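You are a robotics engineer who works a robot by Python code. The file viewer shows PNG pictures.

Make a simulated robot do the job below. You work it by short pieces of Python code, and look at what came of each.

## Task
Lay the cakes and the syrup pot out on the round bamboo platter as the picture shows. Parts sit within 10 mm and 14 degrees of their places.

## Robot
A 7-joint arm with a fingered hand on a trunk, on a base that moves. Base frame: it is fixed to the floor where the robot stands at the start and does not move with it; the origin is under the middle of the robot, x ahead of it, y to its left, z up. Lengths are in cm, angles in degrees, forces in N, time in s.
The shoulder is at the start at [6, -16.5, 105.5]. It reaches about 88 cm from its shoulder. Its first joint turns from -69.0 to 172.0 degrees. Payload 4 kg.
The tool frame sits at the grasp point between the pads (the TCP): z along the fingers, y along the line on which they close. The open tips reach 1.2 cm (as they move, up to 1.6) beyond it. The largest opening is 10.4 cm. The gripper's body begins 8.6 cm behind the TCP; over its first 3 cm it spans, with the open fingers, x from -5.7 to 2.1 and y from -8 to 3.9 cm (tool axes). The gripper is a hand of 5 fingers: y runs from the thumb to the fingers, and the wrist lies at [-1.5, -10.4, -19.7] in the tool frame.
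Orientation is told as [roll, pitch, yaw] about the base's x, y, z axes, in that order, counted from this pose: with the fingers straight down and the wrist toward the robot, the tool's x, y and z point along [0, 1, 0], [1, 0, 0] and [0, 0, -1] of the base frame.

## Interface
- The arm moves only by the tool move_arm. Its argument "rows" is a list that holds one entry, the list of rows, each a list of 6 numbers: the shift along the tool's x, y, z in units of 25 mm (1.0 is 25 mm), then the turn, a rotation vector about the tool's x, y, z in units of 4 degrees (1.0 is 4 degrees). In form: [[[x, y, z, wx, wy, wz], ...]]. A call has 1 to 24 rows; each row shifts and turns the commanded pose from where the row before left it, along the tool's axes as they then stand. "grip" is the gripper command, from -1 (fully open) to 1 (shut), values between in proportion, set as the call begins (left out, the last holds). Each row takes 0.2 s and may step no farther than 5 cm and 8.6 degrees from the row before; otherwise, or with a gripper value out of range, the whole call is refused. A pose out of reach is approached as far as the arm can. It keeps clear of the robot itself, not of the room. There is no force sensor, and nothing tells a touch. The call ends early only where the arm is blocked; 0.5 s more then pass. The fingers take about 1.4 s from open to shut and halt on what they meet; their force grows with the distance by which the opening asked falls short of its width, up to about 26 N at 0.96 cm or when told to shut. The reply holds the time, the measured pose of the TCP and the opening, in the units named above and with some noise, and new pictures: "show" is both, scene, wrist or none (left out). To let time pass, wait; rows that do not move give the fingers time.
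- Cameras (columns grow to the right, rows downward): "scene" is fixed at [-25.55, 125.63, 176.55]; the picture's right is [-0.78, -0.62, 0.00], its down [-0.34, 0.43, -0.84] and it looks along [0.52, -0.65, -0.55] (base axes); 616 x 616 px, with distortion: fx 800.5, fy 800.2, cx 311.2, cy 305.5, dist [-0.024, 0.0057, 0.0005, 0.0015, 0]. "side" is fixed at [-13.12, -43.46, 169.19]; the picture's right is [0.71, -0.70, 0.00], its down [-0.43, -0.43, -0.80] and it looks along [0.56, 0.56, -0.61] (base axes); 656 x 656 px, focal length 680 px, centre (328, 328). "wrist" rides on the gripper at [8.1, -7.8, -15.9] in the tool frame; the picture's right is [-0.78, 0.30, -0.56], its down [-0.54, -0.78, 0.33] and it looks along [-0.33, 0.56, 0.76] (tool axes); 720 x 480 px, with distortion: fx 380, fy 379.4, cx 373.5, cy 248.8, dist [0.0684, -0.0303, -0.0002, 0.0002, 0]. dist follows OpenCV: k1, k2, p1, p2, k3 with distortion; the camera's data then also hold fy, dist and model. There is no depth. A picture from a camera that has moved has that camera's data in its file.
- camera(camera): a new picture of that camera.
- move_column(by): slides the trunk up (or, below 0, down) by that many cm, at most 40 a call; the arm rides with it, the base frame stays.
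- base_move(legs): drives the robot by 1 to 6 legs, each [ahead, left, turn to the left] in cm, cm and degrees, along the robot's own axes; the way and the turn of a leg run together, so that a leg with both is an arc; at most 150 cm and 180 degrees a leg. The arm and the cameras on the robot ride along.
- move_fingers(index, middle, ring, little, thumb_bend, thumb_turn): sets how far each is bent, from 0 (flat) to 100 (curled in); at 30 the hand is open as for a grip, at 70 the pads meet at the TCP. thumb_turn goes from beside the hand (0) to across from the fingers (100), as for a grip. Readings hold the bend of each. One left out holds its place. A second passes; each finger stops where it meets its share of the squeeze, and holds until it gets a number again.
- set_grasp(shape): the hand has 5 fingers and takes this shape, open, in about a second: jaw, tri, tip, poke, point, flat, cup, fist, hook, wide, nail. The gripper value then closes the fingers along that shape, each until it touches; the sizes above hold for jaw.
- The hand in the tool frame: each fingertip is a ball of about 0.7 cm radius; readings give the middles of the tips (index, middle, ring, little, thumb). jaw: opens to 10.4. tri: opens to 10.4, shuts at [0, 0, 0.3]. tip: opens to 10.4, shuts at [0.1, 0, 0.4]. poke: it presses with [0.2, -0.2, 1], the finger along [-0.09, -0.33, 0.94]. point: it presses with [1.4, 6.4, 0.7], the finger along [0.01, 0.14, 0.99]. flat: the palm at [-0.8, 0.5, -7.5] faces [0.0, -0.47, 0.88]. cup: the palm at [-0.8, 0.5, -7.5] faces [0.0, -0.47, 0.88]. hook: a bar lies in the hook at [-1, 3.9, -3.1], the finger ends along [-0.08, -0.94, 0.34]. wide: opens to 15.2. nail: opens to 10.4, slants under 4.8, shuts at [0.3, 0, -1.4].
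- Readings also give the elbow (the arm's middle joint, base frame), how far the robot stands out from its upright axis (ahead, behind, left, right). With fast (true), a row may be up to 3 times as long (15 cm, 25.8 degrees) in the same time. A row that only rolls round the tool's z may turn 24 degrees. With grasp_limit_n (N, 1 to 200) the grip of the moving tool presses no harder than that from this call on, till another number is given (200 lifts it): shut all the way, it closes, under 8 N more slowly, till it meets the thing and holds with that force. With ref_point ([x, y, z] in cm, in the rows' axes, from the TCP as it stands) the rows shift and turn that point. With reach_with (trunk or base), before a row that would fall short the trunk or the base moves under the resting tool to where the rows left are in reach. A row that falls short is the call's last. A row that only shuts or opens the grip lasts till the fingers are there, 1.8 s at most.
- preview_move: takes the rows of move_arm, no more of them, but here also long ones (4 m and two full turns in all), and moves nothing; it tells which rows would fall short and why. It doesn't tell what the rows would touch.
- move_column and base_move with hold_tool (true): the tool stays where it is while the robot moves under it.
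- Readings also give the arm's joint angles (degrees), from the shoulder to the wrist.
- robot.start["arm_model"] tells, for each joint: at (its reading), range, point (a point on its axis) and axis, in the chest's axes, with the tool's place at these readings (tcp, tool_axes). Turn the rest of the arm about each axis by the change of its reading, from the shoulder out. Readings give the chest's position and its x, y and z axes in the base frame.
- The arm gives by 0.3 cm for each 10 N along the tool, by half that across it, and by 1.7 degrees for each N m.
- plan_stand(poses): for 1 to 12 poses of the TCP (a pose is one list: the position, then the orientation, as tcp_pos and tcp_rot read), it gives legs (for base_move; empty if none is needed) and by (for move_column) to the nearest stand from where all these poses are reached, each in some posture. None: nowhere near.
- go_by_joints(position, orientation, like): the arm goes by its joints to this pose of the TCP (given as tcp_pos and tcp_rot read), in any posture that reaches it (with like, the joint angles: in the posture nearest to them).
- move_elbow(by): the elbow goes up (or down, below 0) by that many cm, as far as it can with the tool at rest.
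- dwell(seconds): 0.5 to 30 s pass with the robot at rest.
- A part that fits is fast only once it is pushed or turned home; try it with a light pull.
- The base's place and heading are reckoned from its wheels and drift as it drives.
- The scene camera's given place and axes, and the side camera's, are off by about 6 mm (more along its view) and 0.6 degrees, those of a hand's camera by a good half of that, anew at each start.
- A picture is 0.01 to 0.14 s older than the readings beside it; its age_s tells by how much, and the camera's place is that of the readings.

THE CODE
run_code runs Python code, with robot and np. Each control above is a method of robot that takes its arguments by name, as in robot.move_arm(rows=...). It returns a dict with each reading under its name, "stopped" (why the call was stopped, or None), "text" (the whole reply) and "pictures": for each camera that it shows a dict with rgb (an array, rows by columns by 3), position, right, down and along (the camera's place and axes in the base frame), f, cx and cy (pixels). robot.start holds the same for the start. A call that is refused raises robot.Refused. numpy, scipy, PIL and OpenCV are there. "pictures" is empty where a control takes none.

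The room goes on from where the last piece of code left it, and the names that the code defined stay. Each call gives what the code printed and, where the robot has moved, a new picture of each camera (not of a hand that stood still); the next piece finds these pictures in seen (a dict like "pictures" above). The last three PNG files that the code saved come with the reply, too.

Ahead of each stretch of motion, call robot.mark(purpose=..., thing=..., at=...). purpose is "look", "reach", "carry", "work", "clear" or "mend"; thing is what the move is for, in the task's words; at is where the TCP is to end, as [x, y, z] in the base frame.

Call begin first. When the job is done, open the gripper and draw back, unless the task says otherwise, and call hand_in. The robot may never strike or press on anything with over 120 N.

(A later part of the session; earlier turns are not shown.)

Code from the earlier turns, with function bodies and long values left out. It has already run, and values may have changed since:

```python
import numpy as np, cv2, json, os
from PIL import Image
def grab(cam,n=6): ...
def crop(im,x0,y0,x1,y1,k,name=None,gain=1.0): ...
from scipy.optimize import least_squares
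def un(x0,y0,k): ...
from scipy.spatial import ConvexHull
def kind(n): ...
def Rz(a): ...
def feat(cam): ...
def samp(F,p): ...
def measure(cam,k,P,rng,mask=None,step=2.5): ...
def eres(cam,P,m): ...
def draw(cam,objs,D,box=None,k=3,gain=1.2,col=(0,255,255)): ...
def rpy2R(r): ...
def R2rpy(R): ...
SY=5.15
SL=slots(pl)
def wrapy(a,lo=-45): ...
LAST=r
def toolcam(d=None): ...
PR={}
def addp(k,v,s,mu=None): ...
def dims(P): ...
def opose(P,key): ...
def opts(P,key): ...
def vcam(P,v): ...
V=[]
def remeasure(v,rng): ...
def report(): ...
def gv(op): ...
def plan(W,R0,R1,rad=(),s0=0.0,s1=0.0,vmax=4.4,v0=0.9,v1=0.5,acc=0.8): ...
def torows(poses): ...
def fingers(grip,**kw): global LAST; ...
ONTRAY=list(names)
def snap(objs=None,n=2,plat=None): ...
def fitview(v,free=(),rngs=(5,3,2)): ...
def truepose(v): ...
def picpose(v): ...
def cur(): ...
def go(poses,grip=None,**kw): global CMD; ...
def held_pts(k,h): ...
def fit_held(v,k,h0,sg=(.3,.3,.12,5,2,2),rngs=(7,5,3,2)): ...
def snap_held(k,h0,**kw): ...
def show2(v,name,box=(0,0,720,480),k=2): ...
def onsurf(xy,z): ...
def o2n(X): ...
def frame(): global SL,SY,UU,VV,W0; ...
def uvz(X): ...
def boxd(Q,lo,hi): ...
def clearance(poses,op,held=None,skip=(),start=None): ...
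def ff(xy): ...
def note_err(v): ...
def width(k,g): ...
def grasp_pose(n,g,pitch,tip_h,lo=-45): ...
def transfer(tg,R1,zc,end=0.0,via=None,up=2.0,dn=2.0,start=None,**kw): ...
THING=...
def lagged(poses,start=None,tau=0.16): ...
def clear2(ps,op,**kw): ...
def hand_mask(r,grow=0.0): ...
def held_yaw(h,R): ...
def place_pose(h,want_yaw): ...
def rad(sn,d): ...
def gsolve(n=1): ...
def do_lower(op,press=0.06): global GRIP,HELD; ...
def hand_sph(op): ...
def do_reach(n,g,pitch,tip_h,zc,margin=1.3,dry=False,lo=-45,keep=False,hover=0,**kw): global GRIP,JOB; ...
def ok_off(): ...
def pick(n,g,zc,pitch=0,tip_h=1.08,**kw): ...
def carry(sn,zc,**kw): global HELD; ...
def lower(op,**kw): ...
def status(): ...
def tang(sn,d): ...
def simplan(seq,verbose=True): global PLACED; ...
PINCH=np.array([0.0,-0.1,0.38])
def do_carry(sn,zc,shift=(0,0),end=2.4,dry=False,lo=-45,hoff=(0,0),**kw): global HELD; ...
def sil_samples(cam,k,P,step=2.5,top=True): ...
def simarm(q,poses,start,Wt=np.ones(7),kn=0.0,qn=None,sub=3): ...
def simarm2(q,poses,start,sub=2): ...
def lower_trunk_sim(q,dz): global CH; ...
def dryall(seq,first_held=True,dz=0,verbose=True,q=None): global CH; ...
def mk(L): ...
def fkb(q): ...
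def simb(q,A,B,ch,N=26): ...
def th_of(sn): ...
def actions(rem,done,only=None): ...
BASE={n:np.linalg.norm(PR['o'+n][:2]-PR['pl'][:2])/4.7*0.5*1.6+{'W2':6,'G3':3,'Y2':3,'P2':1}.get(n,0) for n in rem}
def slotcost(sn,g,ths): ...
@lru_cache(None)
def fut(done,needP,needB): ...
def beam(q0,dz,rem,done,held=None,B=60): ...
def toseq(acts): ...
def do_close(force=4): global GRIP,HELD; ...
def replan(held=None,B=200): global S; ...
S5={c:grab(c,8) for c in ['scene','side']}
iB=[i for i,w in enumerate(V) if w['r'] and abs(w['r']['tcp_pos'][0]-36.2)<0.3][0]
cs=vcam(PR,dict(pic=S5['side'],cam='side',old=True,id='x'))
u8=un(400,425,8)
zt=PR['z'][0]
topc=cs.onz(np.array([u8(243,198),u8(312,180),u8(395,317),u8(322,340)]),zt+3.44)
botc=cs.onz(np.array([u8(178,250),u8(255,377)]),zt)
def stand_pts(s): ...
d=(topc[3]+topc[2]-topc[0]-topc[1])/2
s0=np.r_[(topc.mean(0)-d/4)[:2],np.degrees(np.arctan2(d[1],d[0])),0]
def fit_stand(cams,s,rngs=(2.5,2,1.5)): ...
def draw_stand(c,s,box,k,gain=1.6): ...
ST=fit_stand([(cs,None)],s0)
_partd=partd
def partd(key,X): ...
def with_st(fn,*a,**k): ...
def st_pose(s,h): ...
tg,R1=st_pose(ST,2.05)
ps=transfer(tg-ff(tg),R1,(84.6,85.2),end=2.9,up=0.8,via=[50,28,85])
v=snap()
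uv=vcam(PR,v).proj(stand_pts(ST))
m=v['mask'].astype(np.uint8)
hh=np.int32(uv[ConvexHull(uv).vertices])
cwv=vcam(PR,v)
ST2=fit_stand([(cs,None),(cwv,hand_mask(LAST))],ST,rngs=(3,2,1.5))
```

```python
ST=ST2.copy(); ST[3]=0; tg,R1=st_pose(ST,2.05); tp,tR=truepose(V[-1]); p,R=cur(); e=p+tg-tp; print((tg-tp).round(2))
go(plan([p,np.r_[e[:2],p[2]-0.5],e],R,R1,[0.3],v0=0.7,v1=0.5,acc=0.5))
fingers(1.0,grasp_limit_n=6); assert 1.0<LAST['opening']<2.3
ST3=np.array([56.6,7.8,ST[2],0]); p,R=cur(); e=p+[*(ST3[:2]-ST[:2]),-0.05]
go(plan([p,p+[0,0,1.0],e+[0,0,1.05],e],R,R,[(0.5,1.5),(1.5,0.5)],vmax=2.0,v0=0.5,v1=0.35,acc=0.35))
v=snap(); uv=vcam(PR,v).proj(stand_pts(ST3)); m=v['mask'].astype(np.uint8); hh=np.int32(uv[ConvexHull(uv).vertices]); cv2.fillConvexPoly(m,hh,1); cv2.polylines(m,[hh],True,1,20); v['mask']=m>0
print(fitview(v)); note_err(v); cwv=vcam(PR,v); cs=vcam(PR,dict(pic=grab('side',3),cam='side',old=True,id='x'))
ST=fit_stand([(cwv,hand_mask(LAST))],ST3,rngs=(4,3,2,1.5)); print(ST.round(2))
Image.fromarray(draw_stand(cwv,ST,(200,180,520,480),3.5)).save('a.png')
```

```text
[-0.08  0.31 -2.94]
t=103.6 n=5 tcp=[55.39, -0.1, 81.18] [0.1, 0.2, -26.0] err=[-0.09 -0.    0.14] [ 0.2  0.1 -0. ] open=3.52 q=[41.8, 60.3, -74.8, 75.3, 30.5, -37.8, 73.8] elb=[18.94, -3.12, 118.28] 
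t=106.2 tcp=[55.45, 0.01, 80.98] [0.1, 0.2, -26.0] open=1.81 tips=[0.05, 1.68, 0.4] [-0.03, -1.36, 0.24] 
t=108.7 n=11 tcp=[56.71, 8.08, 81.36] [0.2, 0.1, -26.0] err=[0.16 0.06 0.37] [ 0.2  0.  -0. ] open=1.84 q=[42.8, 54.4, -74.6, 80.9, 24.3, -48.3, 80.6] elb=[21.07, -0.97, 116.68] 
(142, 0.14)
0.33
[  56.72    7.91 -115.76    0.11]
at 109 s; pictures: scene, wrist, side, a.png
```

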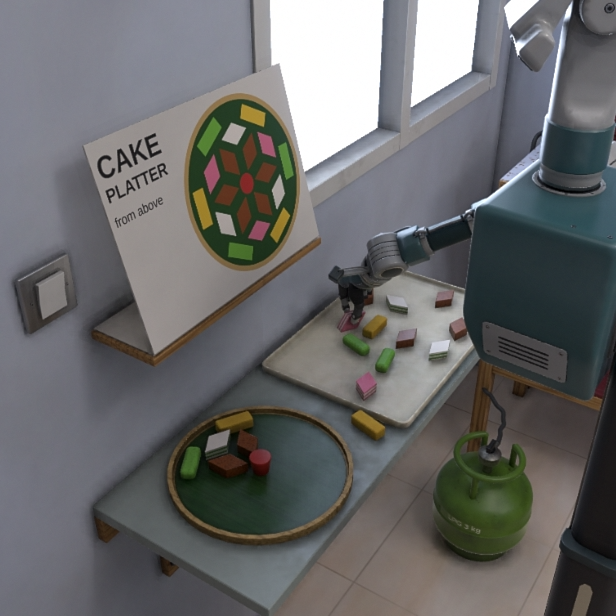

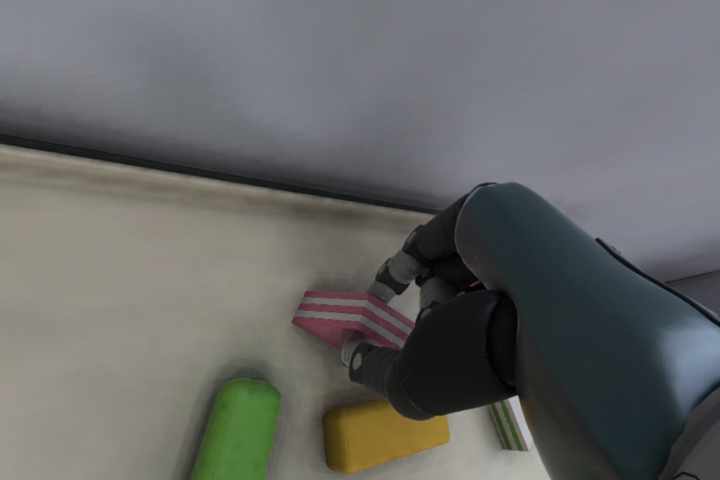

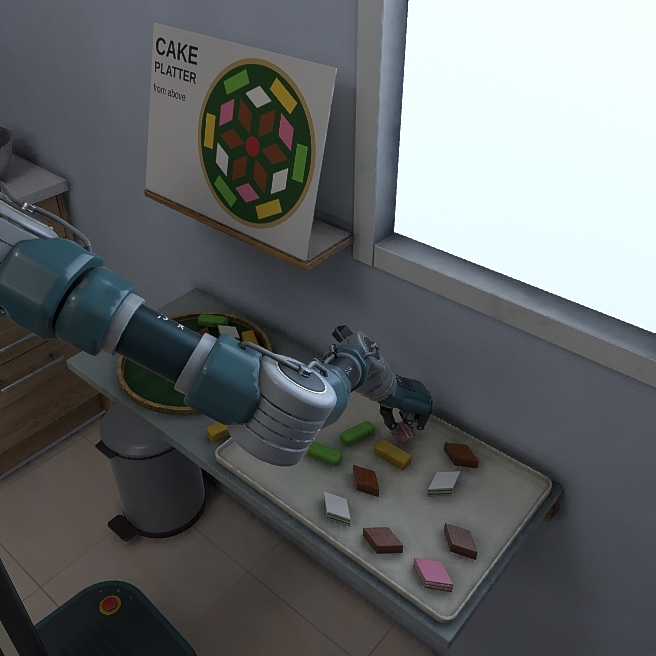

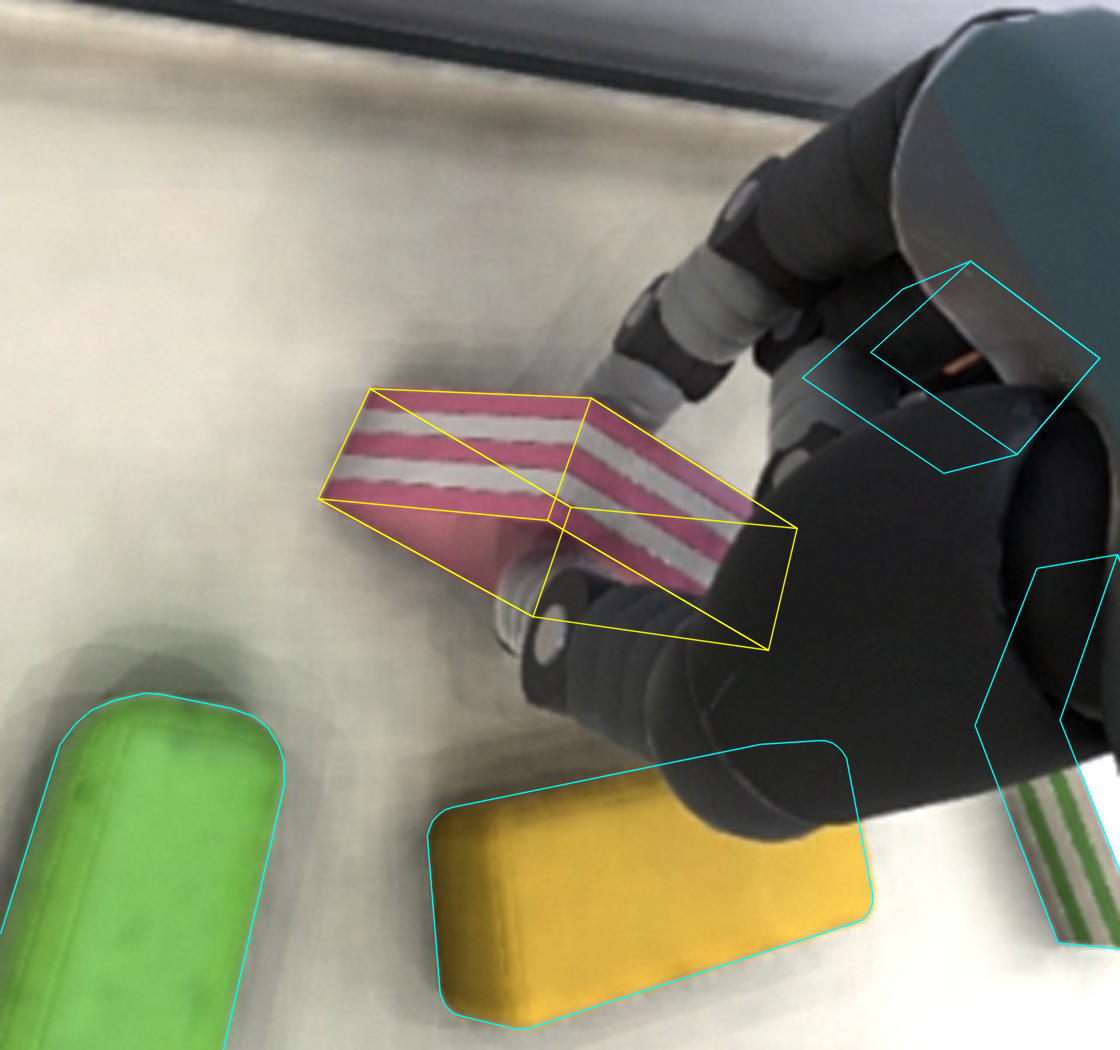

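```python
fingers(gv(3.4)); GRIP=3.4
v=snap(); uv=vcam(PR,v).proj(stand_pts(ST)); m=v['mask'].astype(np.uint8); hh=np.int32(uv[ConvexHull(uv).vertices]); cv2.fillConvexPoly(m,hh,1); cv2.polylines(m,[hh],True,1,20); v['mask']=m>0
print(fitview(v)); tp,tR=note_err(v); cwv=vcam(PR,v); s=ST.copy(); s[3]=0
ST=fit_stand([(cwv,hand_mask(LAST))],s,rngs=(3,2,1.5)); print(ST.round(2)); assert np.abs(ST-s)[:2].max()<0.3
fw=Rz(ST[2]+90)[:,0]; piv=onsurf(ST[:2],PR['z'][0])+fw*0.96; th=tp+tR@[0,-2.52,0.33]; rel=np.array([(th-piv)@fw,(th-piv)[2]]); print('thumb from pivot',rel.round(2))
b0=np.array([-2.6,2.5]); pts2=[rel*0.5+b0*0.5,b0]+[np.array([b0[0]*np.cos(a)+b0[1]*np.sin(a),-b0[0]*np.sin(a)+b0[1]*np.cos(a)]) for a in np.radians([5,11,17,23,29,35,41])]
p,R=cur(); ps=[(p+fw*(q[0]-rel[0])+[0,0,q[1]-rel[1]],R) for q in pts2]; print(clear2(ps,3.4))
robot.mark(purpose='mend',thing='pink diamond cake, laid flat again',at=[float(x) for x in ps[-1][0].round(1)])
go(ps+[ps[-1]])
```

```text
t=110.3 tcp=[56.71, 8.03, 80.98] [0.1, 0.3, -26.0] open=3.47 tips=[0.03, 2.45, 0.35] [-0.01, -2.36, 0.3] 
(141, 0.12)
0.24
[  56.75    7.9  -115.85    0.19]
thumb from pivot [-3.65  2.18]
{'wall': (1.63, 'idx', 8.0), 'Y2': (0.53, 'thumb', 0.0)}
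t=112.4 n=10 tcp=[59.6, 6.67, 82.47] [0.1, 0.3, -26.0] err=[0.05 0.1  0.07] [ 0.2  0.2 -0. ] open=3.45 q=[46.9, 52.6, -75.6, 74.9, 29.4, -46.2, 75.1] elb=[22.86, -0.37, 117.05]
at 112 s; pictures: scene, wrist, side
```

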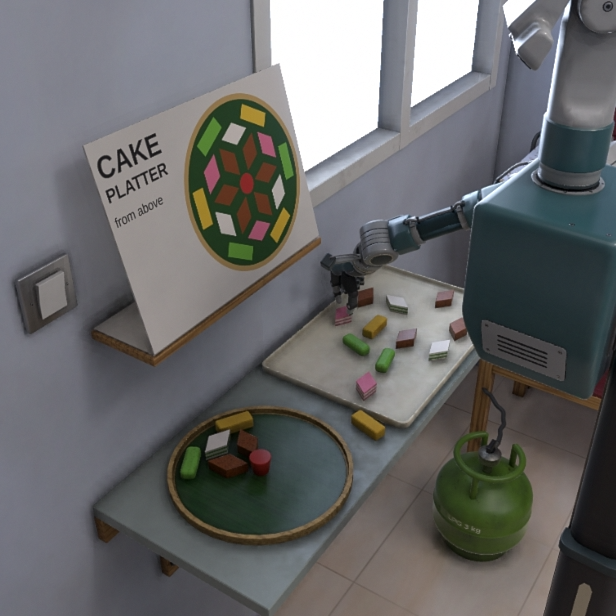

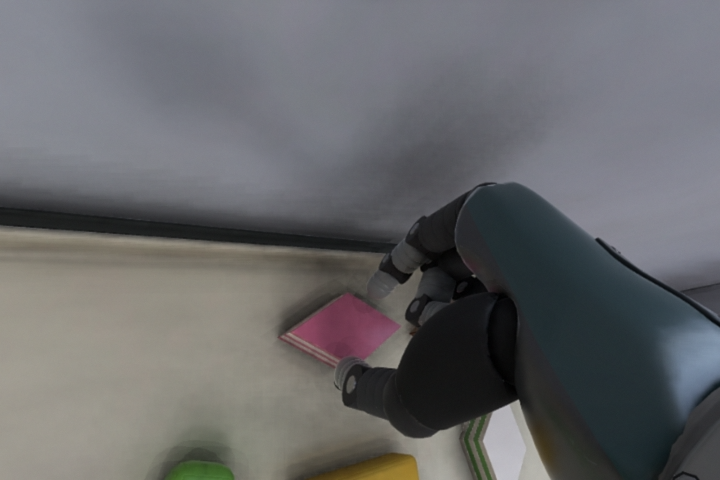

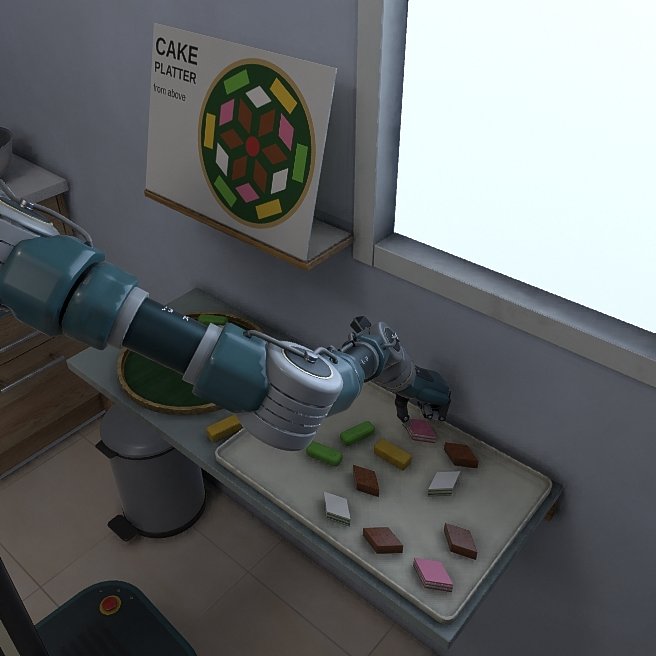

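```python
c0=piv+fw*1.72; addp('oP4',[c0[0],c0[1],ST[2]+90+120],[1,1,15]); ONTRAY.append('P4')
v=snap(); print(fitview(v,['oP4'],rngs=(9,6,4,2)),PR['oP4'].round(2)); Image.fromarray(show2(v,None,(200,150,560,480),2)).save('b.png'); tp,tR=note_err(v)
def descend(n,g,tip_h,op,pitch=0,lo=-45):
    global JOB,GRIP
    JOB=dict(n=n,k=kind(n),g=g,pitch=pitch,tip_h=tip_h,op=op,lo=lo); tp,tR=truepose(V[-1]); tg,R1=grasp_pose(n,g,pitch,tip_h,lo); p,R=cur(); e=p+tg-tp
    print((tg-tp).round(2),clearance([(tg,R1)],op,start=(tg+[0,0,2],R1))); assert np.linalg.norm((tg-tp)[:2])<1.0
    robot.mark(purpose='reach',thing=THING[kind(n)],at=[float(x) for x in tg.round(1)])
    go(plan([p,np.r_[e[:2],p[2]-0.4],e],R,R1,[0.3],v0=0.6,v1=0.5,acc=0.4),gv(op)); GRIP=op; v=snap(); print('fit',fitview(v)); note_err(v)
    fitview(v,['o'+n],rngs=(2,)); tp,tR=truepose(v); q=opose(PR,n); JOB['off']=tR.T@(onsurf(q[:2],q[2]+tip_h)-tp)-PINCH; print('off',JOB['off'].round(2)); return v
v=descend('P4',60,1.0,4.73); a=show2(v,None,(200,150,560,480),2); ok_off()
v=do_close(7); Image.fromarray(np.hstack([a,show2(v,None,(200,150,560,480),2)])).save('a.png')
```

```text
(103, 0.23) [59.43  7.02 92.28]
[-0.03  0.37 -2.47] {'wall': (1.58, 'idx', np.int64(0)), 'P4': (0.7, 'thumb', np.int64(0))}
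t=113.7 n=4 tcp=[59.6, 7.07, 79.91] [-0.1, 0.1, -27.8] err=[ 0.09  0.13 -0.02] [-0.   0.1 -0.1] open=4.66 q=[44.8, 49.5, -75.2, 71.0, 26.2, -45.5, 78.2] elb=[23.22, 1.05, 115.73] 
fit (72, 0.46)
off [ 0.13  0.   -0.03]
t=115.3 tcp=[59.64, 7.06, 79.92] [-0.1, 0.0, -27.8] open=2.9 tips=[0.01, 2.18, 0.4] [0.02, -2.23, 0.28] 
exp  [  0.13  -0.1    1.35 119.98   0.02  -0.04]
held [ -0.09   0.04   1.33 122.64   0.23   0.05] 54 0.18
at 115 s; pictures: scene, wrist, side, b.png, a.png
```

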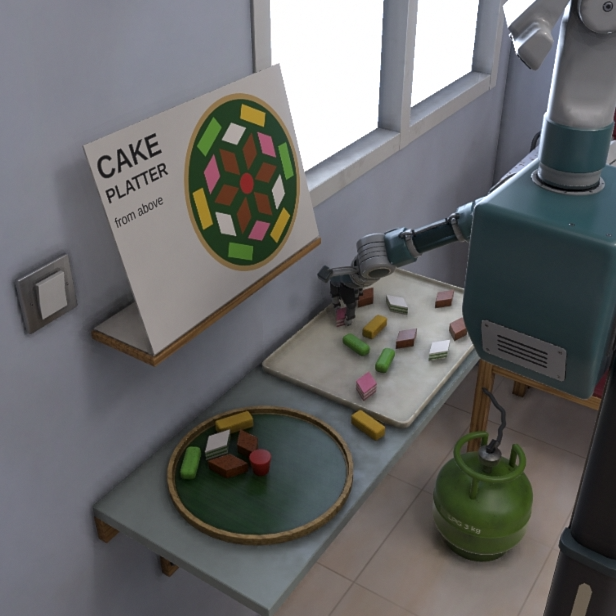

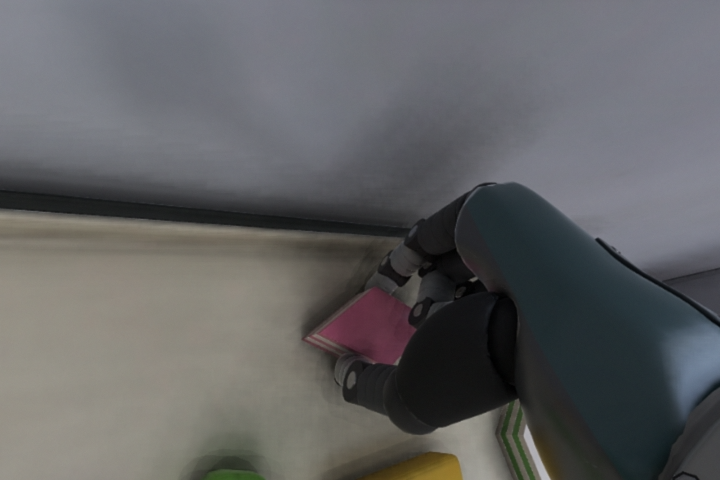

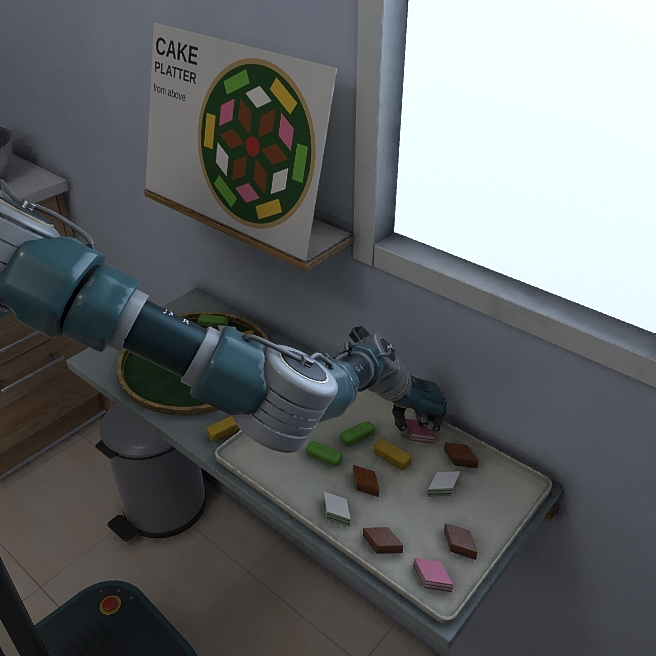

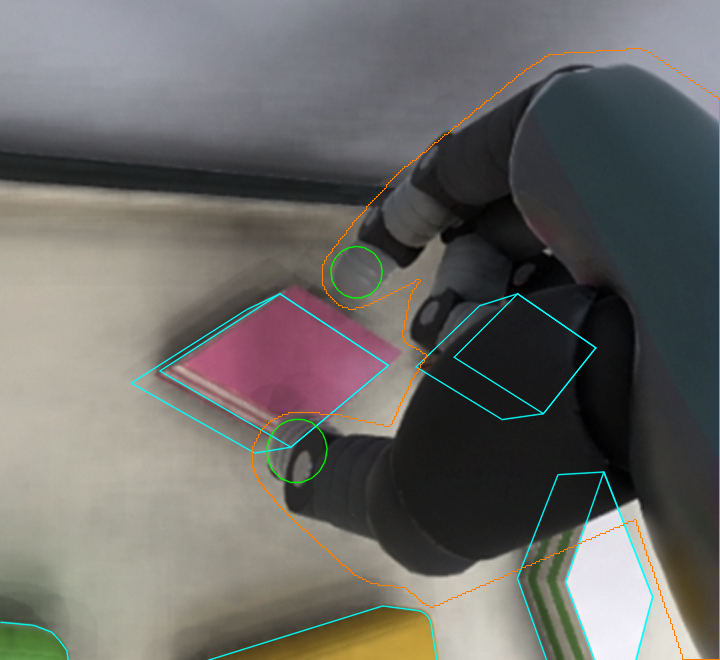

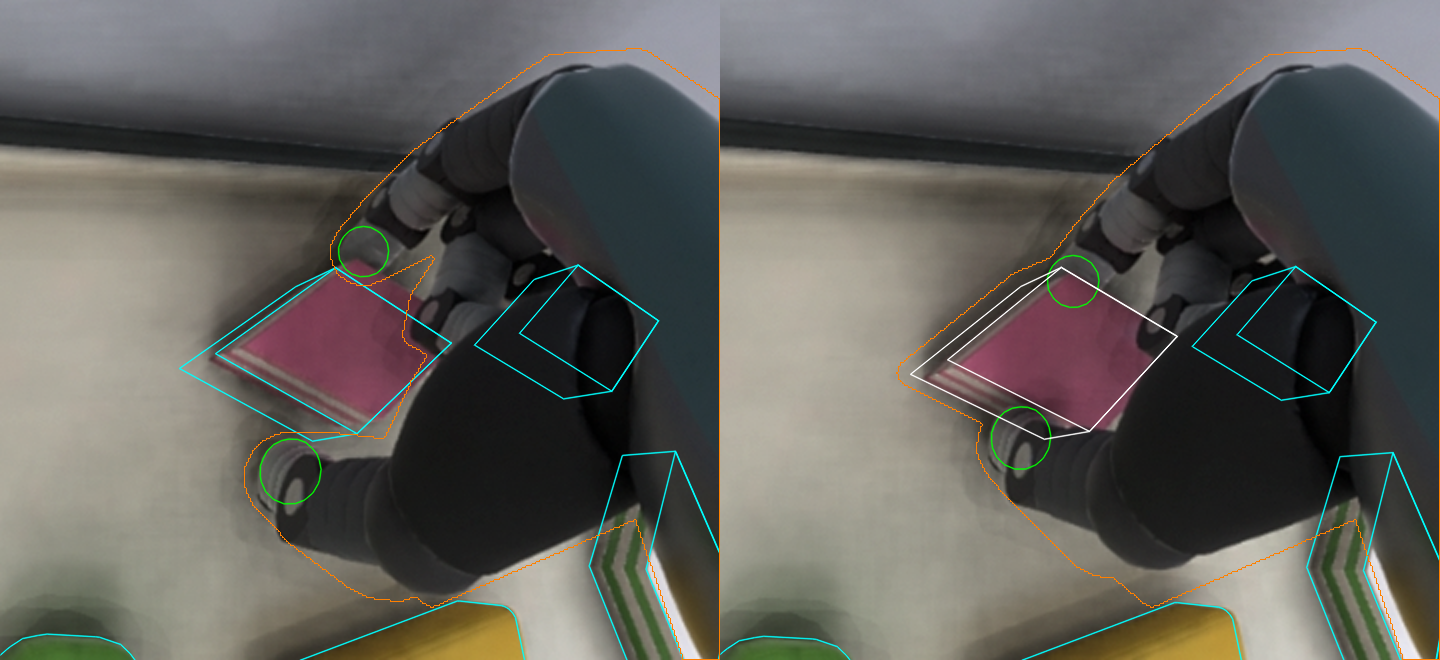

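```python
def edge_score(c,k,P,mk):
    I,J,T,N=sil_samples(c,k,P,3.0); p=c.proj(P[I]*(1-T)+P[J]*T); pi=np.clip(np.round(p).astype(int),0,[mk.shape[1]-1,mk.shape[0]-1]); ok=~mk[pi[:,1],pi[:,0]]
    F=feat(c); d=samp(F,p[ok]+N[ok]*1.5)-samp(F,p[ok]-N[ok]*1.5); l=d.mean(1); return np.minimum(np.sqrt(l**2+2*((d-l[:,None])**2).sum(1)),45).mean()
def search_held(v,k,h0,span=0.8,yaws=(-6,-3,0,3,6)):
    c=toolcam(PR['wrist']); c.rgb=v['pic']['rgb']; mk=hand_mask(v['r'],-0.1); L=[]
    for dx in np.arange(-span,span+.01,0.1):
        for dy in np.arange(-span,span+.01,0.1):
            for da in yaws:
                h=h0+[dx,dy,0,da,0,0]; L.append((edge_score(c,k,held_pts(k,h),mk),h))
    L.sort(key=lambda x:-x[0]); return L
for vi in(-2,-1):
    L=search_held(V[vi],'P',np.array([-0.2,0.1,1.35,121,0,0])); print([(round(a,1),b[[0,1,3]].round(1)) for a,b in L[:4]])
HELD,n_,e_=fit_held(V[-1],'P',L[0][1],sg=(.15,.15,.05,3,.6,.6),rngs=(2,2)); print(HELD.round(2),n_,e_); V[-1]['held']=('P',HELD)
show2(V[-1],'a.png',(280,240,450,420),6);
```

```text
[(np.float32(21.9), array([ -0.3,   0.4, 121. ])), (np.float32(19.5), array([ -0.3,   0.4, 124. ])), (np.float32(19.4), array([ -0.4,   0.4, 121. ])), (np.float32(19.3), array([ -0.3,   0.5, 124. ]))]
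[(np.float32(22.5), array([ -0.4,   0.1, 124. ])), (np.float32(21.8), array([ -0.4,  -0. , 121. ])), (np.float32(21.4), array([ -0.3,  -0. , 124. ])), (np.float32(20.2), array([ -0.3,   0.1, 124. ]))]
[ -0.38   0.06   1.35 122.78   0.24  -0.14] 51 0.14
at 115 s; pictures: a.png
```

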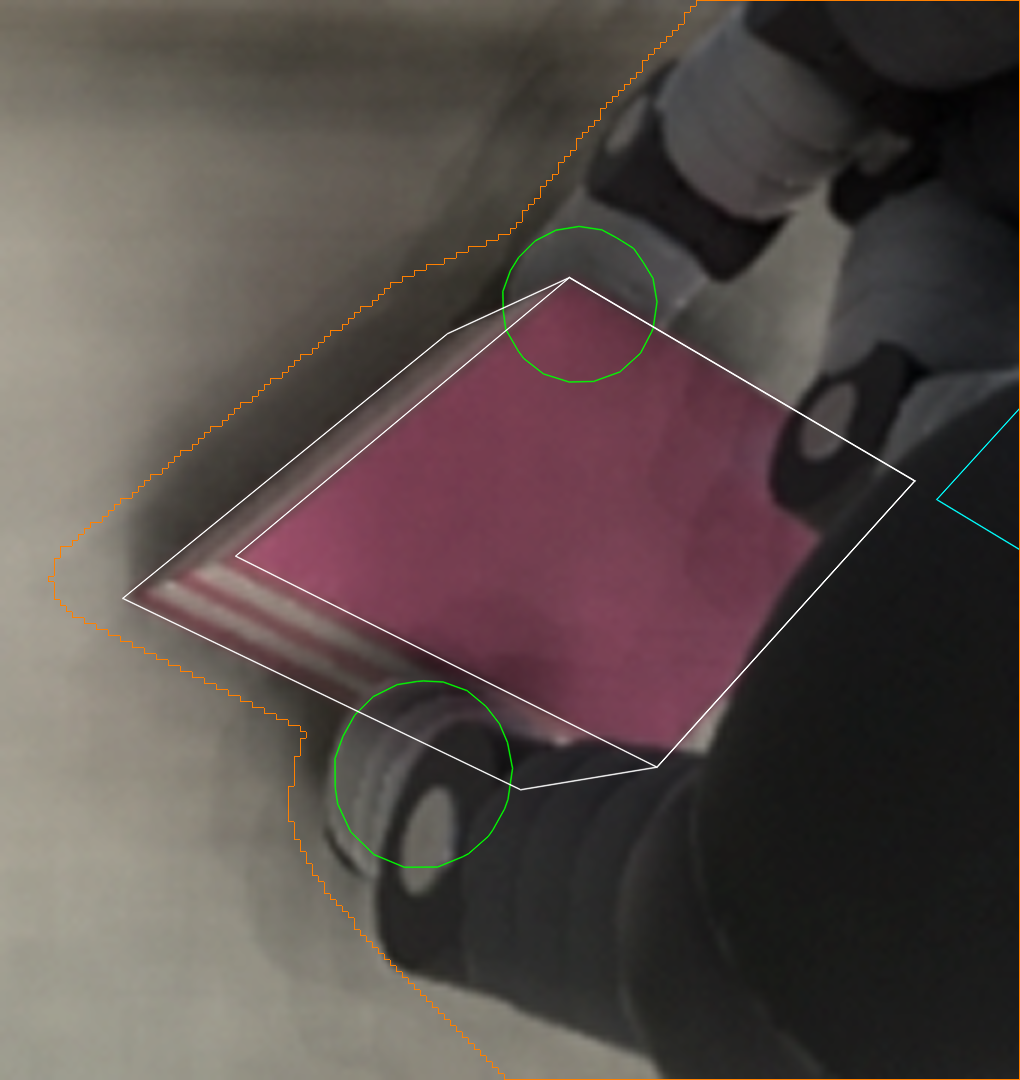

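```python
JOB['h0']=HELD.copy()
for w in V[-3:-1]:
    w['objs'].remove('P4'); w['M']=[m for m in w['M'] if m[0]!='P4']
p,R=cur(); robot.mark(purpose='carry',thing=THING['P'],at=[47.4,60.7,80.1])
go([(p+[0,0,0.6],R),(p+[0,0,1.5],R)])
v,h=snap_held('P',HELD,sg=(.15,.15,.1,3,3,3),rngs=(3,2,2)); print((h-HELD).round(2))
Image.fromarray(np.hstack([crop(V[-2]['pic']['rgb'],290,250,430,410,5,gain=1.4),crop(V[-1]['pic']['rgb'],290,250,430,410,5,gain=1.4)])).save('a.png')
```

```text
t=116.4 n=2 tcp=[59.65, 6.85, 81.37] [-0.1, 0.0, -27.8] err=[ 0.14 -0.09 -0.06] [-0.1  0.  -0.1] open=2.92 q=[45.6, 51.0, -74.6, 73.5, 27.2, -47.2, 77.4] elb=[22.96, 0.37, 116.21] 
held [ -0.4    0.04   1.34 121.42   0.61  -0.16] 57 0.08
[-0.02 -0.02 -0.01 -1.37  0.37 -0.02]
at 116 s; pictures: scene, wrist, side, a.png
```

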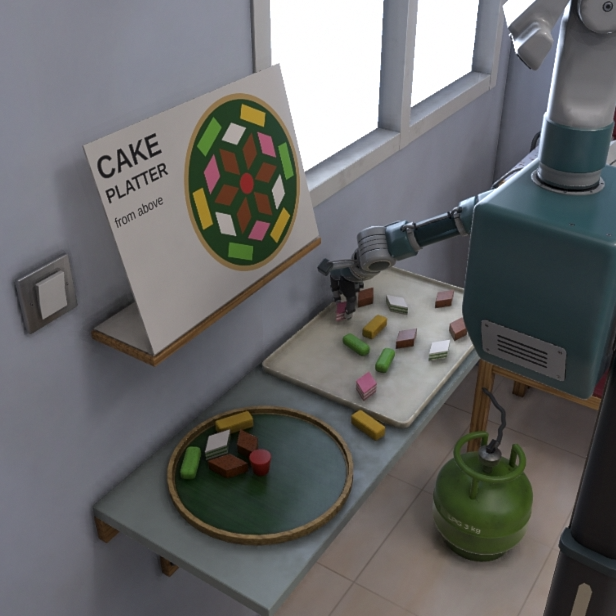

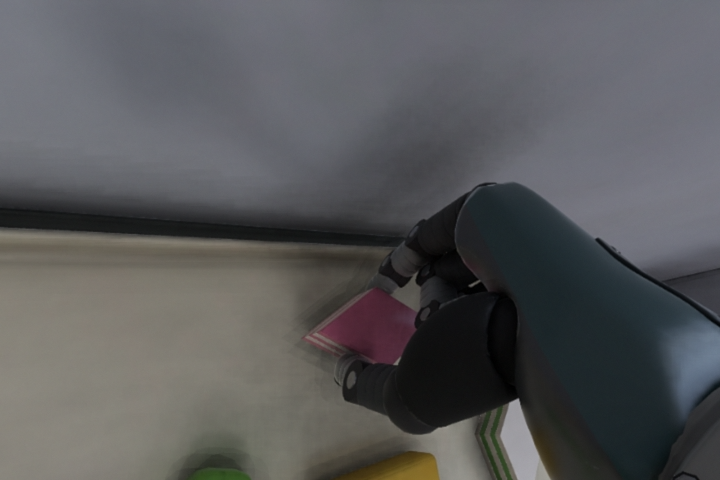

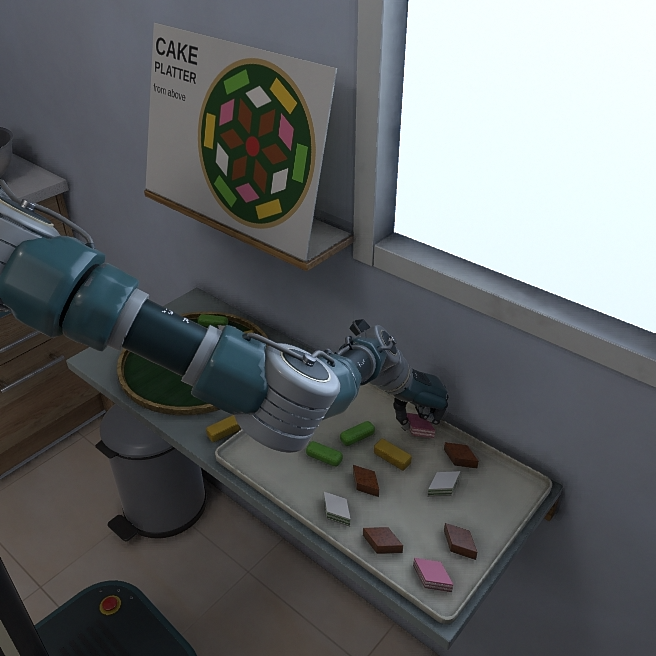

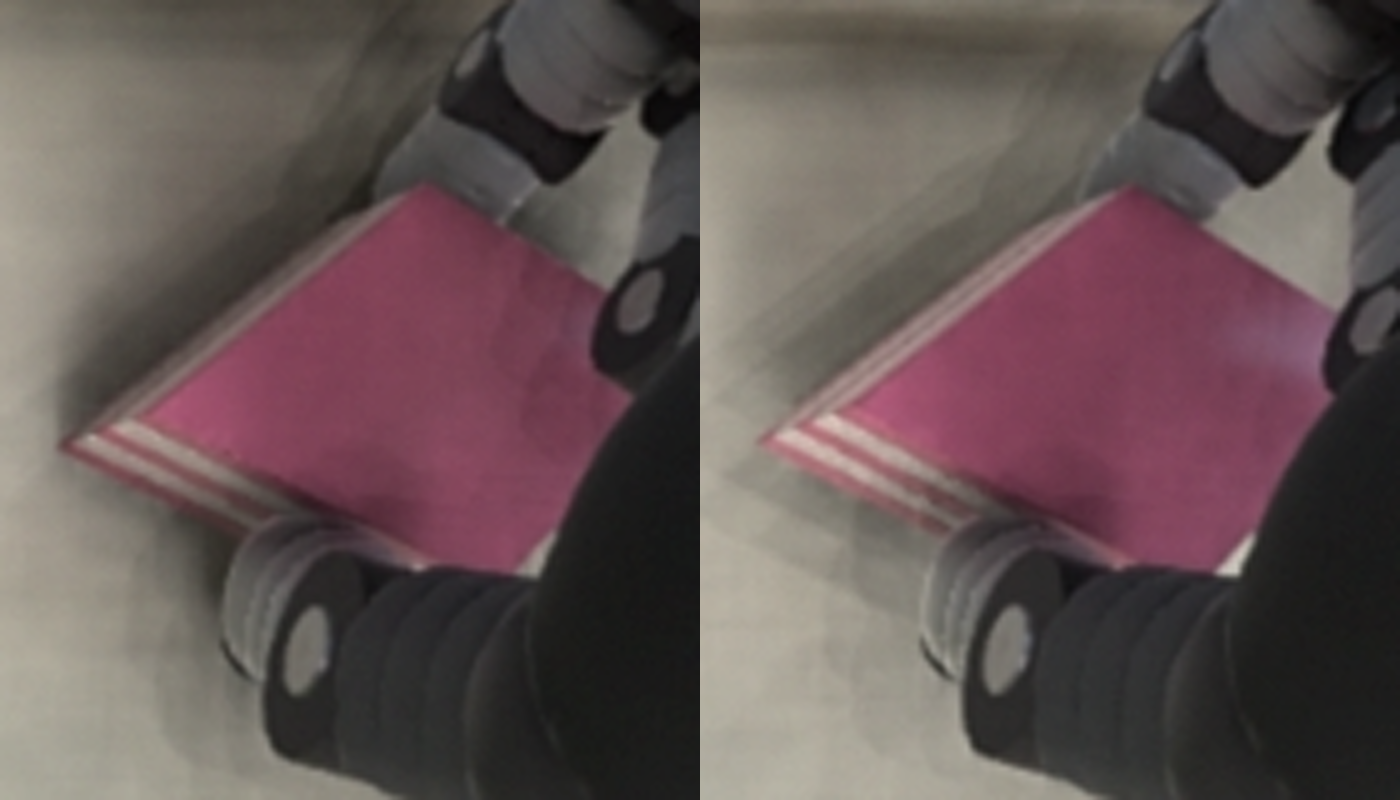

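```python
HELD=h; JOB['h0']=h.copy()
def carry(sn,zc,**kw):
    global HELD
    kw.setdefault('acc',0.8)
    v=do_carry(sn,zc,**kw); a=show2(v,None,(0,60,560,480),1.3); JOB['img']=a; Image.fromarray(a).save('a.png')
    assert abs(LAST['opening']-JOB['w'])<0.5,'grip changed'
    sl=HELD-JOB['h0']; assert np.abs(sl[:3]).max()<0.3 and np.abs(sl[3:]).max()<6
    gsolve(); HELD,_,_=fit_held(V[-1],JOB['k'],HELD,sg=(.15,.15,.05,3,1,1),rngs=(2,))
carry('P@60',(83.7,84.4),via=[51,30,84.4],up=0.8,end=2.5)
```

```text
P@60 carry 18 [47.2 61.1 80.1] [ 0.  0. 33.] {'wall': (1.66, 'idx', 0.0)} every row is in reach 
  descent {}
t=121.1 n=18 tcp=[47.26, 60.9, 82.61] [0.0, -0.1, 33.4] err=[-0.03 -0.04  0.04] [ 0.1 -0.1  0.1] open=2.91 q=[50.1, 6.8, -91.4, 80.0, 19.3, -55.1, 59.3] elb=[31.75, 23.48, 110.29] 
held [ -0.19   0.06   1.37 121.76   0.3   -1.79] 62 0.12
fit (148, 0.17)
err [-0.09 -0.07  0.05] slip [ 0.21  0.02  0.03  0.35 -0.32 -1.63]
at 121 s; pictures: scene, wrist, side, a.png
```

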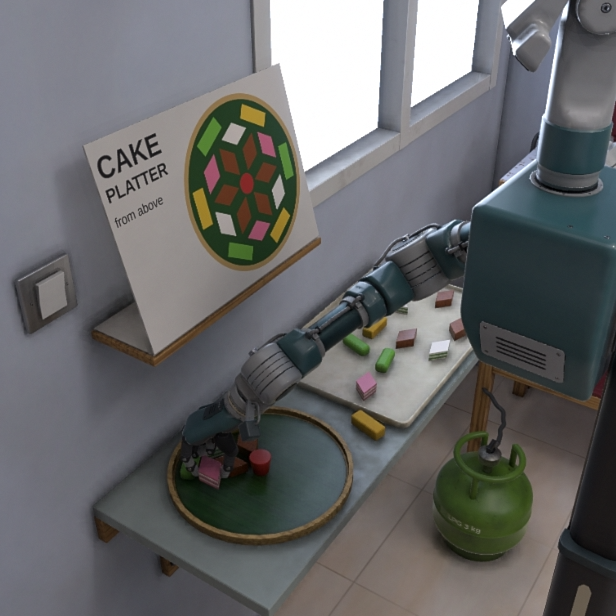

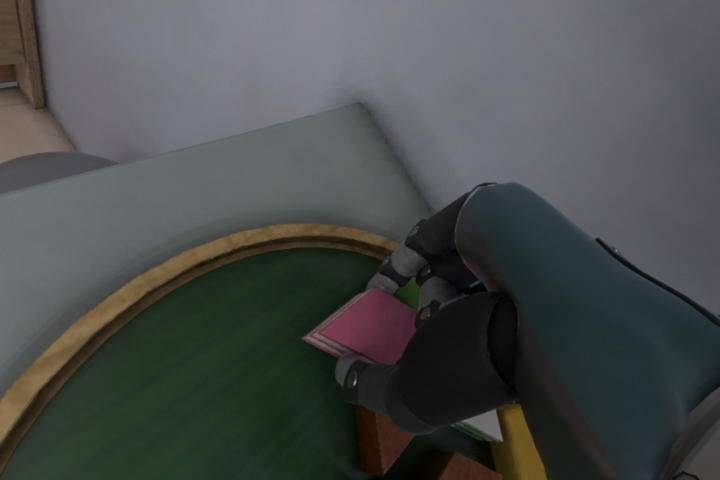

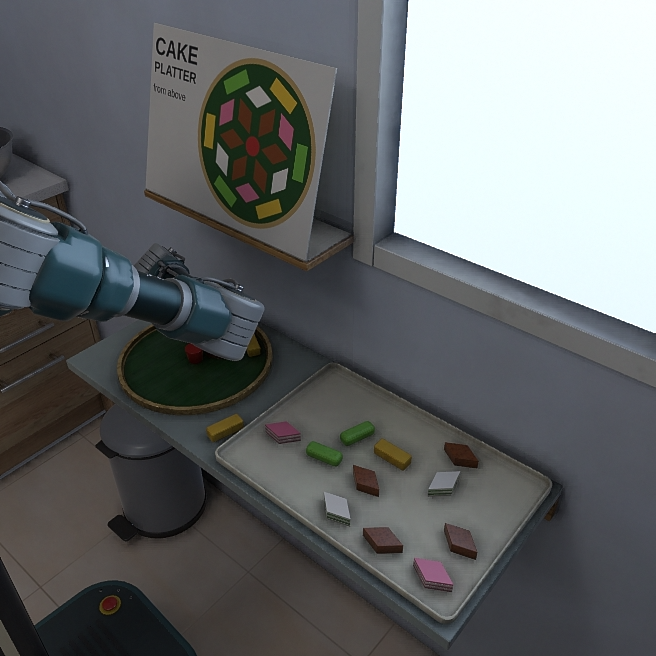

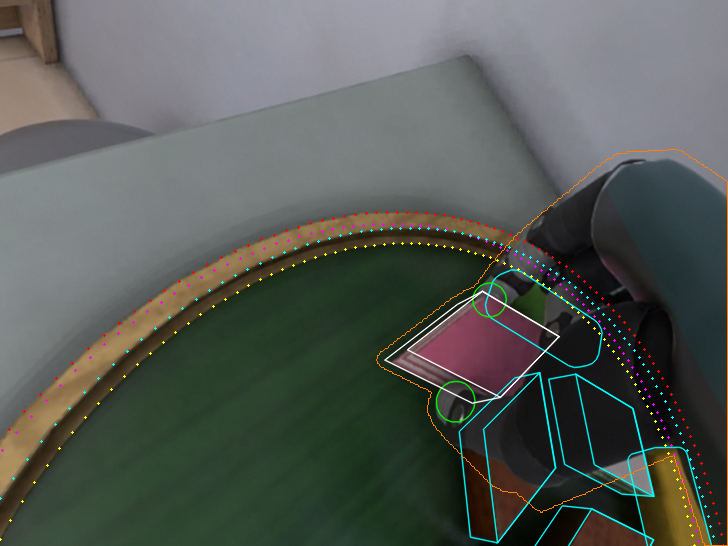

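```python
_sil3=sil_samples; DARK=[False]
def sil_samples(cam,k,P,step=2.5,top=True):
    if cam.fx<400 and k in('B','W','P') and (P[:,1].mean()>36 or (P[:,2].mean()<10 and DARK[0])):
        uv=cam.proj(P); hv=ConvexHull(uv).vertices; I=[];J=[];T=[];N=[]
        for i,j in zip(hv,np.roll(hv,-1)):
            d=uv[j]-uv[i]; l=np.linalg.norm(d); m=int((l-5)/step)+1 if l>6 else 0
            for t in (l/2+(np.arange(m)-(m-1)/2)*step)/l: I.append(i);J.append(j);T.append(t);N.append([d[1]/l,-d[0]/l])
        return np.array(I,int),np.array(J,int),np.array(T)[:,None],np.array(N)
    return _sil3(cam,k,P,step,top)
_fit_held=fit_held
def fit_held(v,k,h0,sg=(.3,.3,.12,5,2,2),rngs=(4,3,2)):
    DARK[0]=v['r']['tcp_pos'][1]>36
    try: return _fit_held(v,k,h0,sg,rngs)
    finally: DARK[0]=False
HELD,n_,e_=fit_held(V[-1],'P',JOB['h0'],sg=(.15,.15,.06,3,1,1)); print(HELD.round(2),n_,e_); V[-1]['held']=('P',HELD)
for w in V[2:]:
    if w['r'] and w['r']['tcp_pos'][1]>36: remeasure(w,2.5)
print(gsolve(2),PR['dia'].round(2),PR['z'].round(2),PR['pl'].round(2),PR['wrist'].round(2)); status()
show2(V[-1],'a.png',(280,240,520,480),4.5);
replan('P4') if False else None
```

```text
[ -0.4    0.03   1.34 122.04   0.64  -0.15] 48 0.05
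(8241, 0.15) [6.87 3.98 1.89 1.97] [78.57 78.1 ] [43.56 52.59 15.73 14.94 14.54 79.69 78.72 78.17] [-0.1  -0.29  0.14  0.06 -0.21  0.1 ]
Pot* Pot     off [-0.01 -0.01] = 0.02 cm, 0.0 deg
Y1*  Y@330   off [-0.21  0.13] = 0.24 cm, -0.1 deg
G1*  G@30    off [-0.12  0.03] = 0.12 cm, -0.3 deg
B1*  B@330   off [ 0.03 -0.04] = 0.05 cm, -0.2 deg
W1*  W@0     off [ 0.29 -0.04] = 0.30 cm, -0.1 deg
B3*  B@30    off [-0.36  0.18] = 0.41 cm, -1.3 deg
at 121 s; pictures: a.png
```

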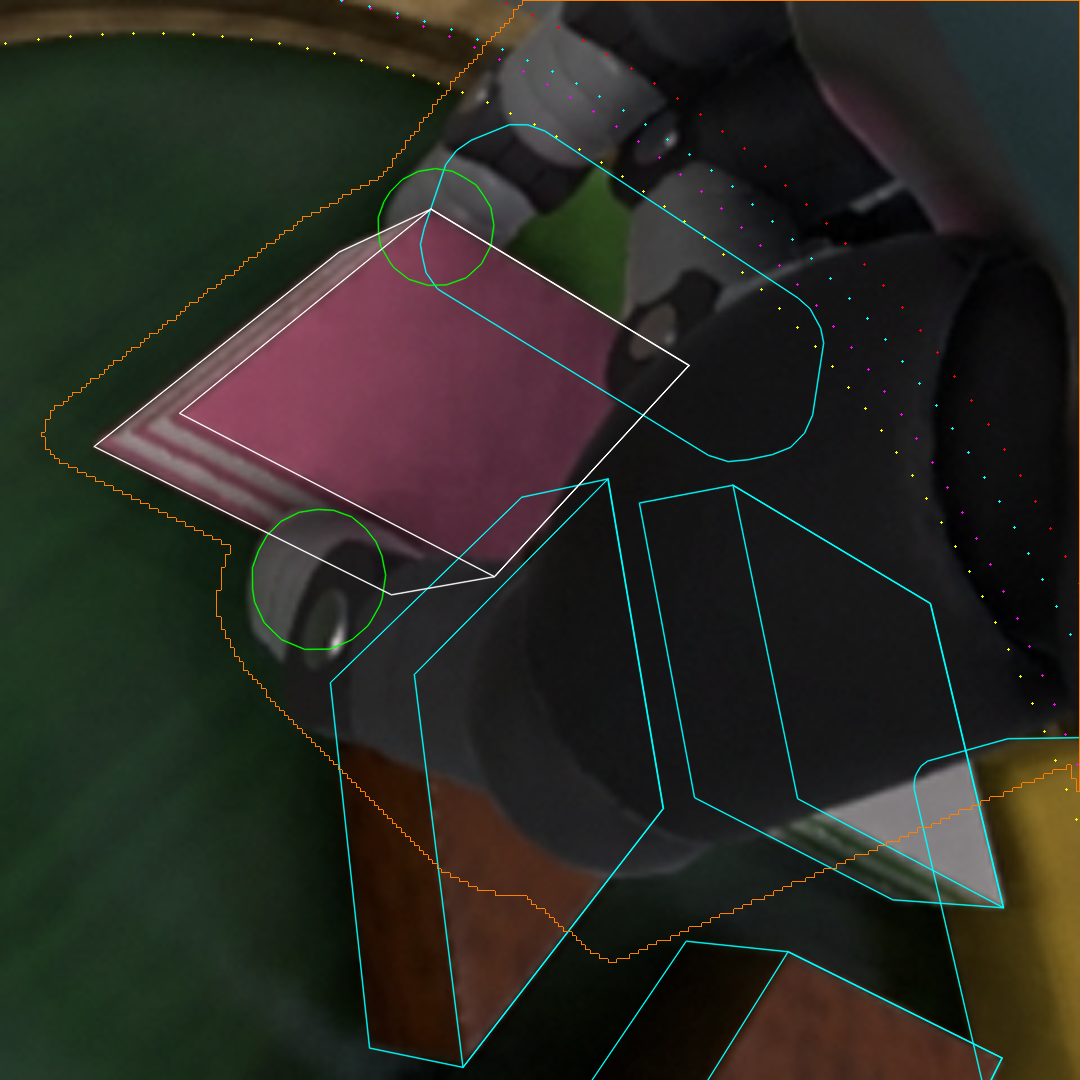

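```python
def slotcost(sn,g,ths):
    k=sn[0]; th=th_of(sn); rel=round(wrapy(SL[sn][3]+g)-SY); c=0
    if rel>80 and np.cos(np.radians(th))>0.1: return 99
    sg=1 if g==60 else -1; idx=((th+sg*(60 if k=='B' else 150))-rel)%360==0; t=(th+sg*30)%360 in ths
    if t: c+=3.5 if idx else 99
    if k=='B' and (th-sg*60)%360 in ths: c+=(6 if t else 1.2) if idx else 0.3
    return c
fut.cache_clear(); _actions=actions
def actions(rem,done,only=None):
    ths={th_of(s) for s in done if s[0] in'BWP'}
    return [a[:5]+((slotcost(a[1],a[2],ths) if a[0][0] in'BWP' else a[5]+1),) for a in _actions(rem,done,only) if not(a[0]=='P4' and (a[1]!='P@60' or a[2]!=60))]
BASE['P4']=0
replan('P4',400)
```

```text
52.1 [('P4', 'P@60', 60, -26, 35, 0), ('B2', 'B@150', 60, -25, 35, 0), ('W3', 'W@240', 60, -38, 35, 0), ('B6', 'B@90', 60, -37, -25, 0.3), ('W2', 'W@120', -60, -72, -25, 3.5), ('Y2', 'Y@210', 90, 5, 35, 3), ('G2', 'G@150', 0, -14, 65, 1), ('P1', 'P@300', -60, 57, -25, 0), ('G3', 'G@270', 0, -73, 5, 1), ('B5', 'B@270', 60, -13, -25, 3.5), ('Y3', 'Y@90', 0, -11, 5, 1), ('B4', 'B@210', -60, 22, -25, 0.3), ('P3', 'P@180', 60, -25, -25, 3.5)]
52.2 [('P4', 'P@60', 60, -26, 35, 0), ('G2', 'G@150', 0, -14, 65, 1), ('Y2', 'Y@210', 90, 5, 35, 3), ('B5', 'B@90', 60, -13, -25, 0.3), ('Y3', 'Y@90', 0, -11, 5, 1), ('G3', 'G@270', 0, -73, 5, 1), ('B6', 'B@150', 60, -37, 35, 0.3), ('P3', 'P@180', 60, -25, -25, 0), ('B2', 'B@210', 60, -25, 95, 0.3), ('P1', 'P@300', -60, 57, -25, 0), ('W3', 'W@240', 60, -38, 35, 0), ('B4', 'B@270', 60, -38, -25, 9.5), ('W2', 'W@120', -60, -72, -25, 3.5)]
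54.4 [('P4', 'P@60', 60, -26, 35, 0), ('B4', 'B@90', 60, -38, -25, 0.3), ('W2', 'W@120', -60, -72, -25, 3.5), ('Y2', 'Y@210', 90, 5, 35, 3), ('B6', 'B@150', 60, -37, 35, 0.3), ('Y3', 'Y@90', 0, -11, 5, 1), ('G3', 'G@270', 0, -73, 5, 1), ('P3', 'P@180', 60, -25, -25, 0), ('B2', 'B@210', 60, -25, 95, 0.3), ('P1', 'P@300', -60, 57, -25, 0), ('W3', 'W@240', 60, -38, 35, 0), ('B5', 'B@270', 60, -13, -25, 9.5), ('G2', 'G@150', 0, -14, 65, 1)]
P@60   yaw   35 n=6 q=[ 49.   6. -92.  75.  19. -50.  58.] margin 29 maxstep 3 elbow [ 31.  24. 109.] maxx 32
B2     yaw  -25 n=21 q=[ 49.  52. -80.  57.  43. -30.  60.] margin 29 maxstep 6 elbow [ 23.  -0. 117.] maxx 32
B@150  yaw   35 n=20 q=[ 42.  18. -94.  97.   8. -60.  64.] margin 35 maxstep 7 elbow [ 28.  17. 107.] maxx 28
W3     yaw  -38 n=18 q=[ 24.  74. -79. 109.   4. -57. 116.] margin 21 maxstep 6 elbow [ 11.  -7. 122.] maxx 28
W@240  yaw   35 n=17 q=[ 41.  35. -92. 106.   9. -51.  61.] margin 22 maxstep 6 elbow [ 25.   8. 110.] maxx 26
B6     yaw  -37 n=19 q=[ 36.  73. -80.  74.  29. -27.  88.] margin 28 maxstep 6 elbow [ 14.  -7. 122.] maxx 26
B@90   yaw  -25 n=22 q=[ 39.  -5. -87.  73.   4. -94. 108.] margin 15 maxstep 7 elbow [ 27.  30. 106.] maxx 28
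W2     yaw  -72 n=21 q=[ 37.  52. -62.  68.  26. -68. 104.] margin 14 maxstep 6 elbow [ 20.  -0. 115.] maxx 28
W@120  yaw  -25 n=21 q=[ 36.  -7. -89.  75.   2. -98. 111.] margin 9 maxstep 6 elbow [ 25.  32. 105.] maxx 27
Y2     yaw    5 n=19 q=[  56.   64. -102.   82.   30.  -17.   63.] margin 12 maxstep 9 elbow [ 20.  -4. 122.] maxx 29
Y@210  yaw   35 n=16 q=[  43.   34. -102.  112.    1.  -58.   73.] margin 24 maxstep 6 elbow [ 26.   8. 110.] maxx 26
G2     yaw  -14 n=15 q=[ 47.  58. -90.  93.  16. -45.  89.] margin 25 maxstep 5 elbow [ 21.  -2. 118.] maxx 26
G@150  yaw   65 n=18 q=[  53.   16. -109.   99.   19.  -43.   50.] margin 30 maxstep 6 elbow [ 32.  18. 112.] maxx 33
P1     yaw   57 n=15 q=[  74.   56. -131.   98.   39.   -3.   29.] margin 12 maxstep 7 elbow [ 26.  -2. 125.] maxx 33
P@300  yaw  -25 n=17 q=[ 43.  15. -85.  85.   8. -87. 104.] margin 12 maxstep 14 elbow [ 29.  19. 107.] maxx 29
G3     yaw  -73 n=14 q=[ 30.  47. -68.  98.  18. -94. 128.] margin 13 maxstep 5 elbow [ 19.   2. 111.] maxx 29
G@270  yaw    5 n=16 q=[ 41.  33. -89. 102.   5. -67.  85.] margin 16 maxstep 5 elbow [ 26.   9. 110.] maxx 26
B5     yaw  -13 n=17 q=[ 30.  83. -87.  94.  -9. -21. 110.] margin 27 maxstep 7 elbow [ 10.  -8. 126.] maxx 26
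B@270  yaw  -25 n=18 q=[ 39.  14. -86.  90.   5. -92. 107.] margin 18 maxstep 9 elbow [ 27.  19. 106.] maxx 28
Y3     yaw  -11 n=11 q=[ 35.  44. -94. 116.  -5. -79. 104.] margin 18 maxstep 7 elbow [ 21.   3. 111.] maxx 27
Y@90   yaw    5 n=14 q=[ 39.  -6. -88.  72.   2. -76.  85.] margin 17 maxstep 7 elbow [ 27.  31. 106.] maxx 29
B4     yaw   22 n=20 q=[  58.   72. -111.   88.   40.   -3.   40.] margin 17 maxstep 9 elbow [ 16.  -7. 125.] maxx 30
B@210  yaw  -25 n=16 q=[ 34.  11. -86.  94.  -1. -98. 108.] margin 12 maxstep 14 elbow [ 25.  21. 104.] maxx 25
P3     yaw  -25 n=20 q=[ 27.  82. -82.  81.   3. -15. 108.] margin 12 maxstep 9 elbow [ 10.  -8. 126.] maxx 25
P@180  yaw  -25 n=21 q=[  30.    7.  -88.   95.   -4. -103.  110.] margin 7 maxstep 9 elbow [ 23.  23. 102.] maxx 24
at 121 s; pictures: none, as the robot has not moved
```

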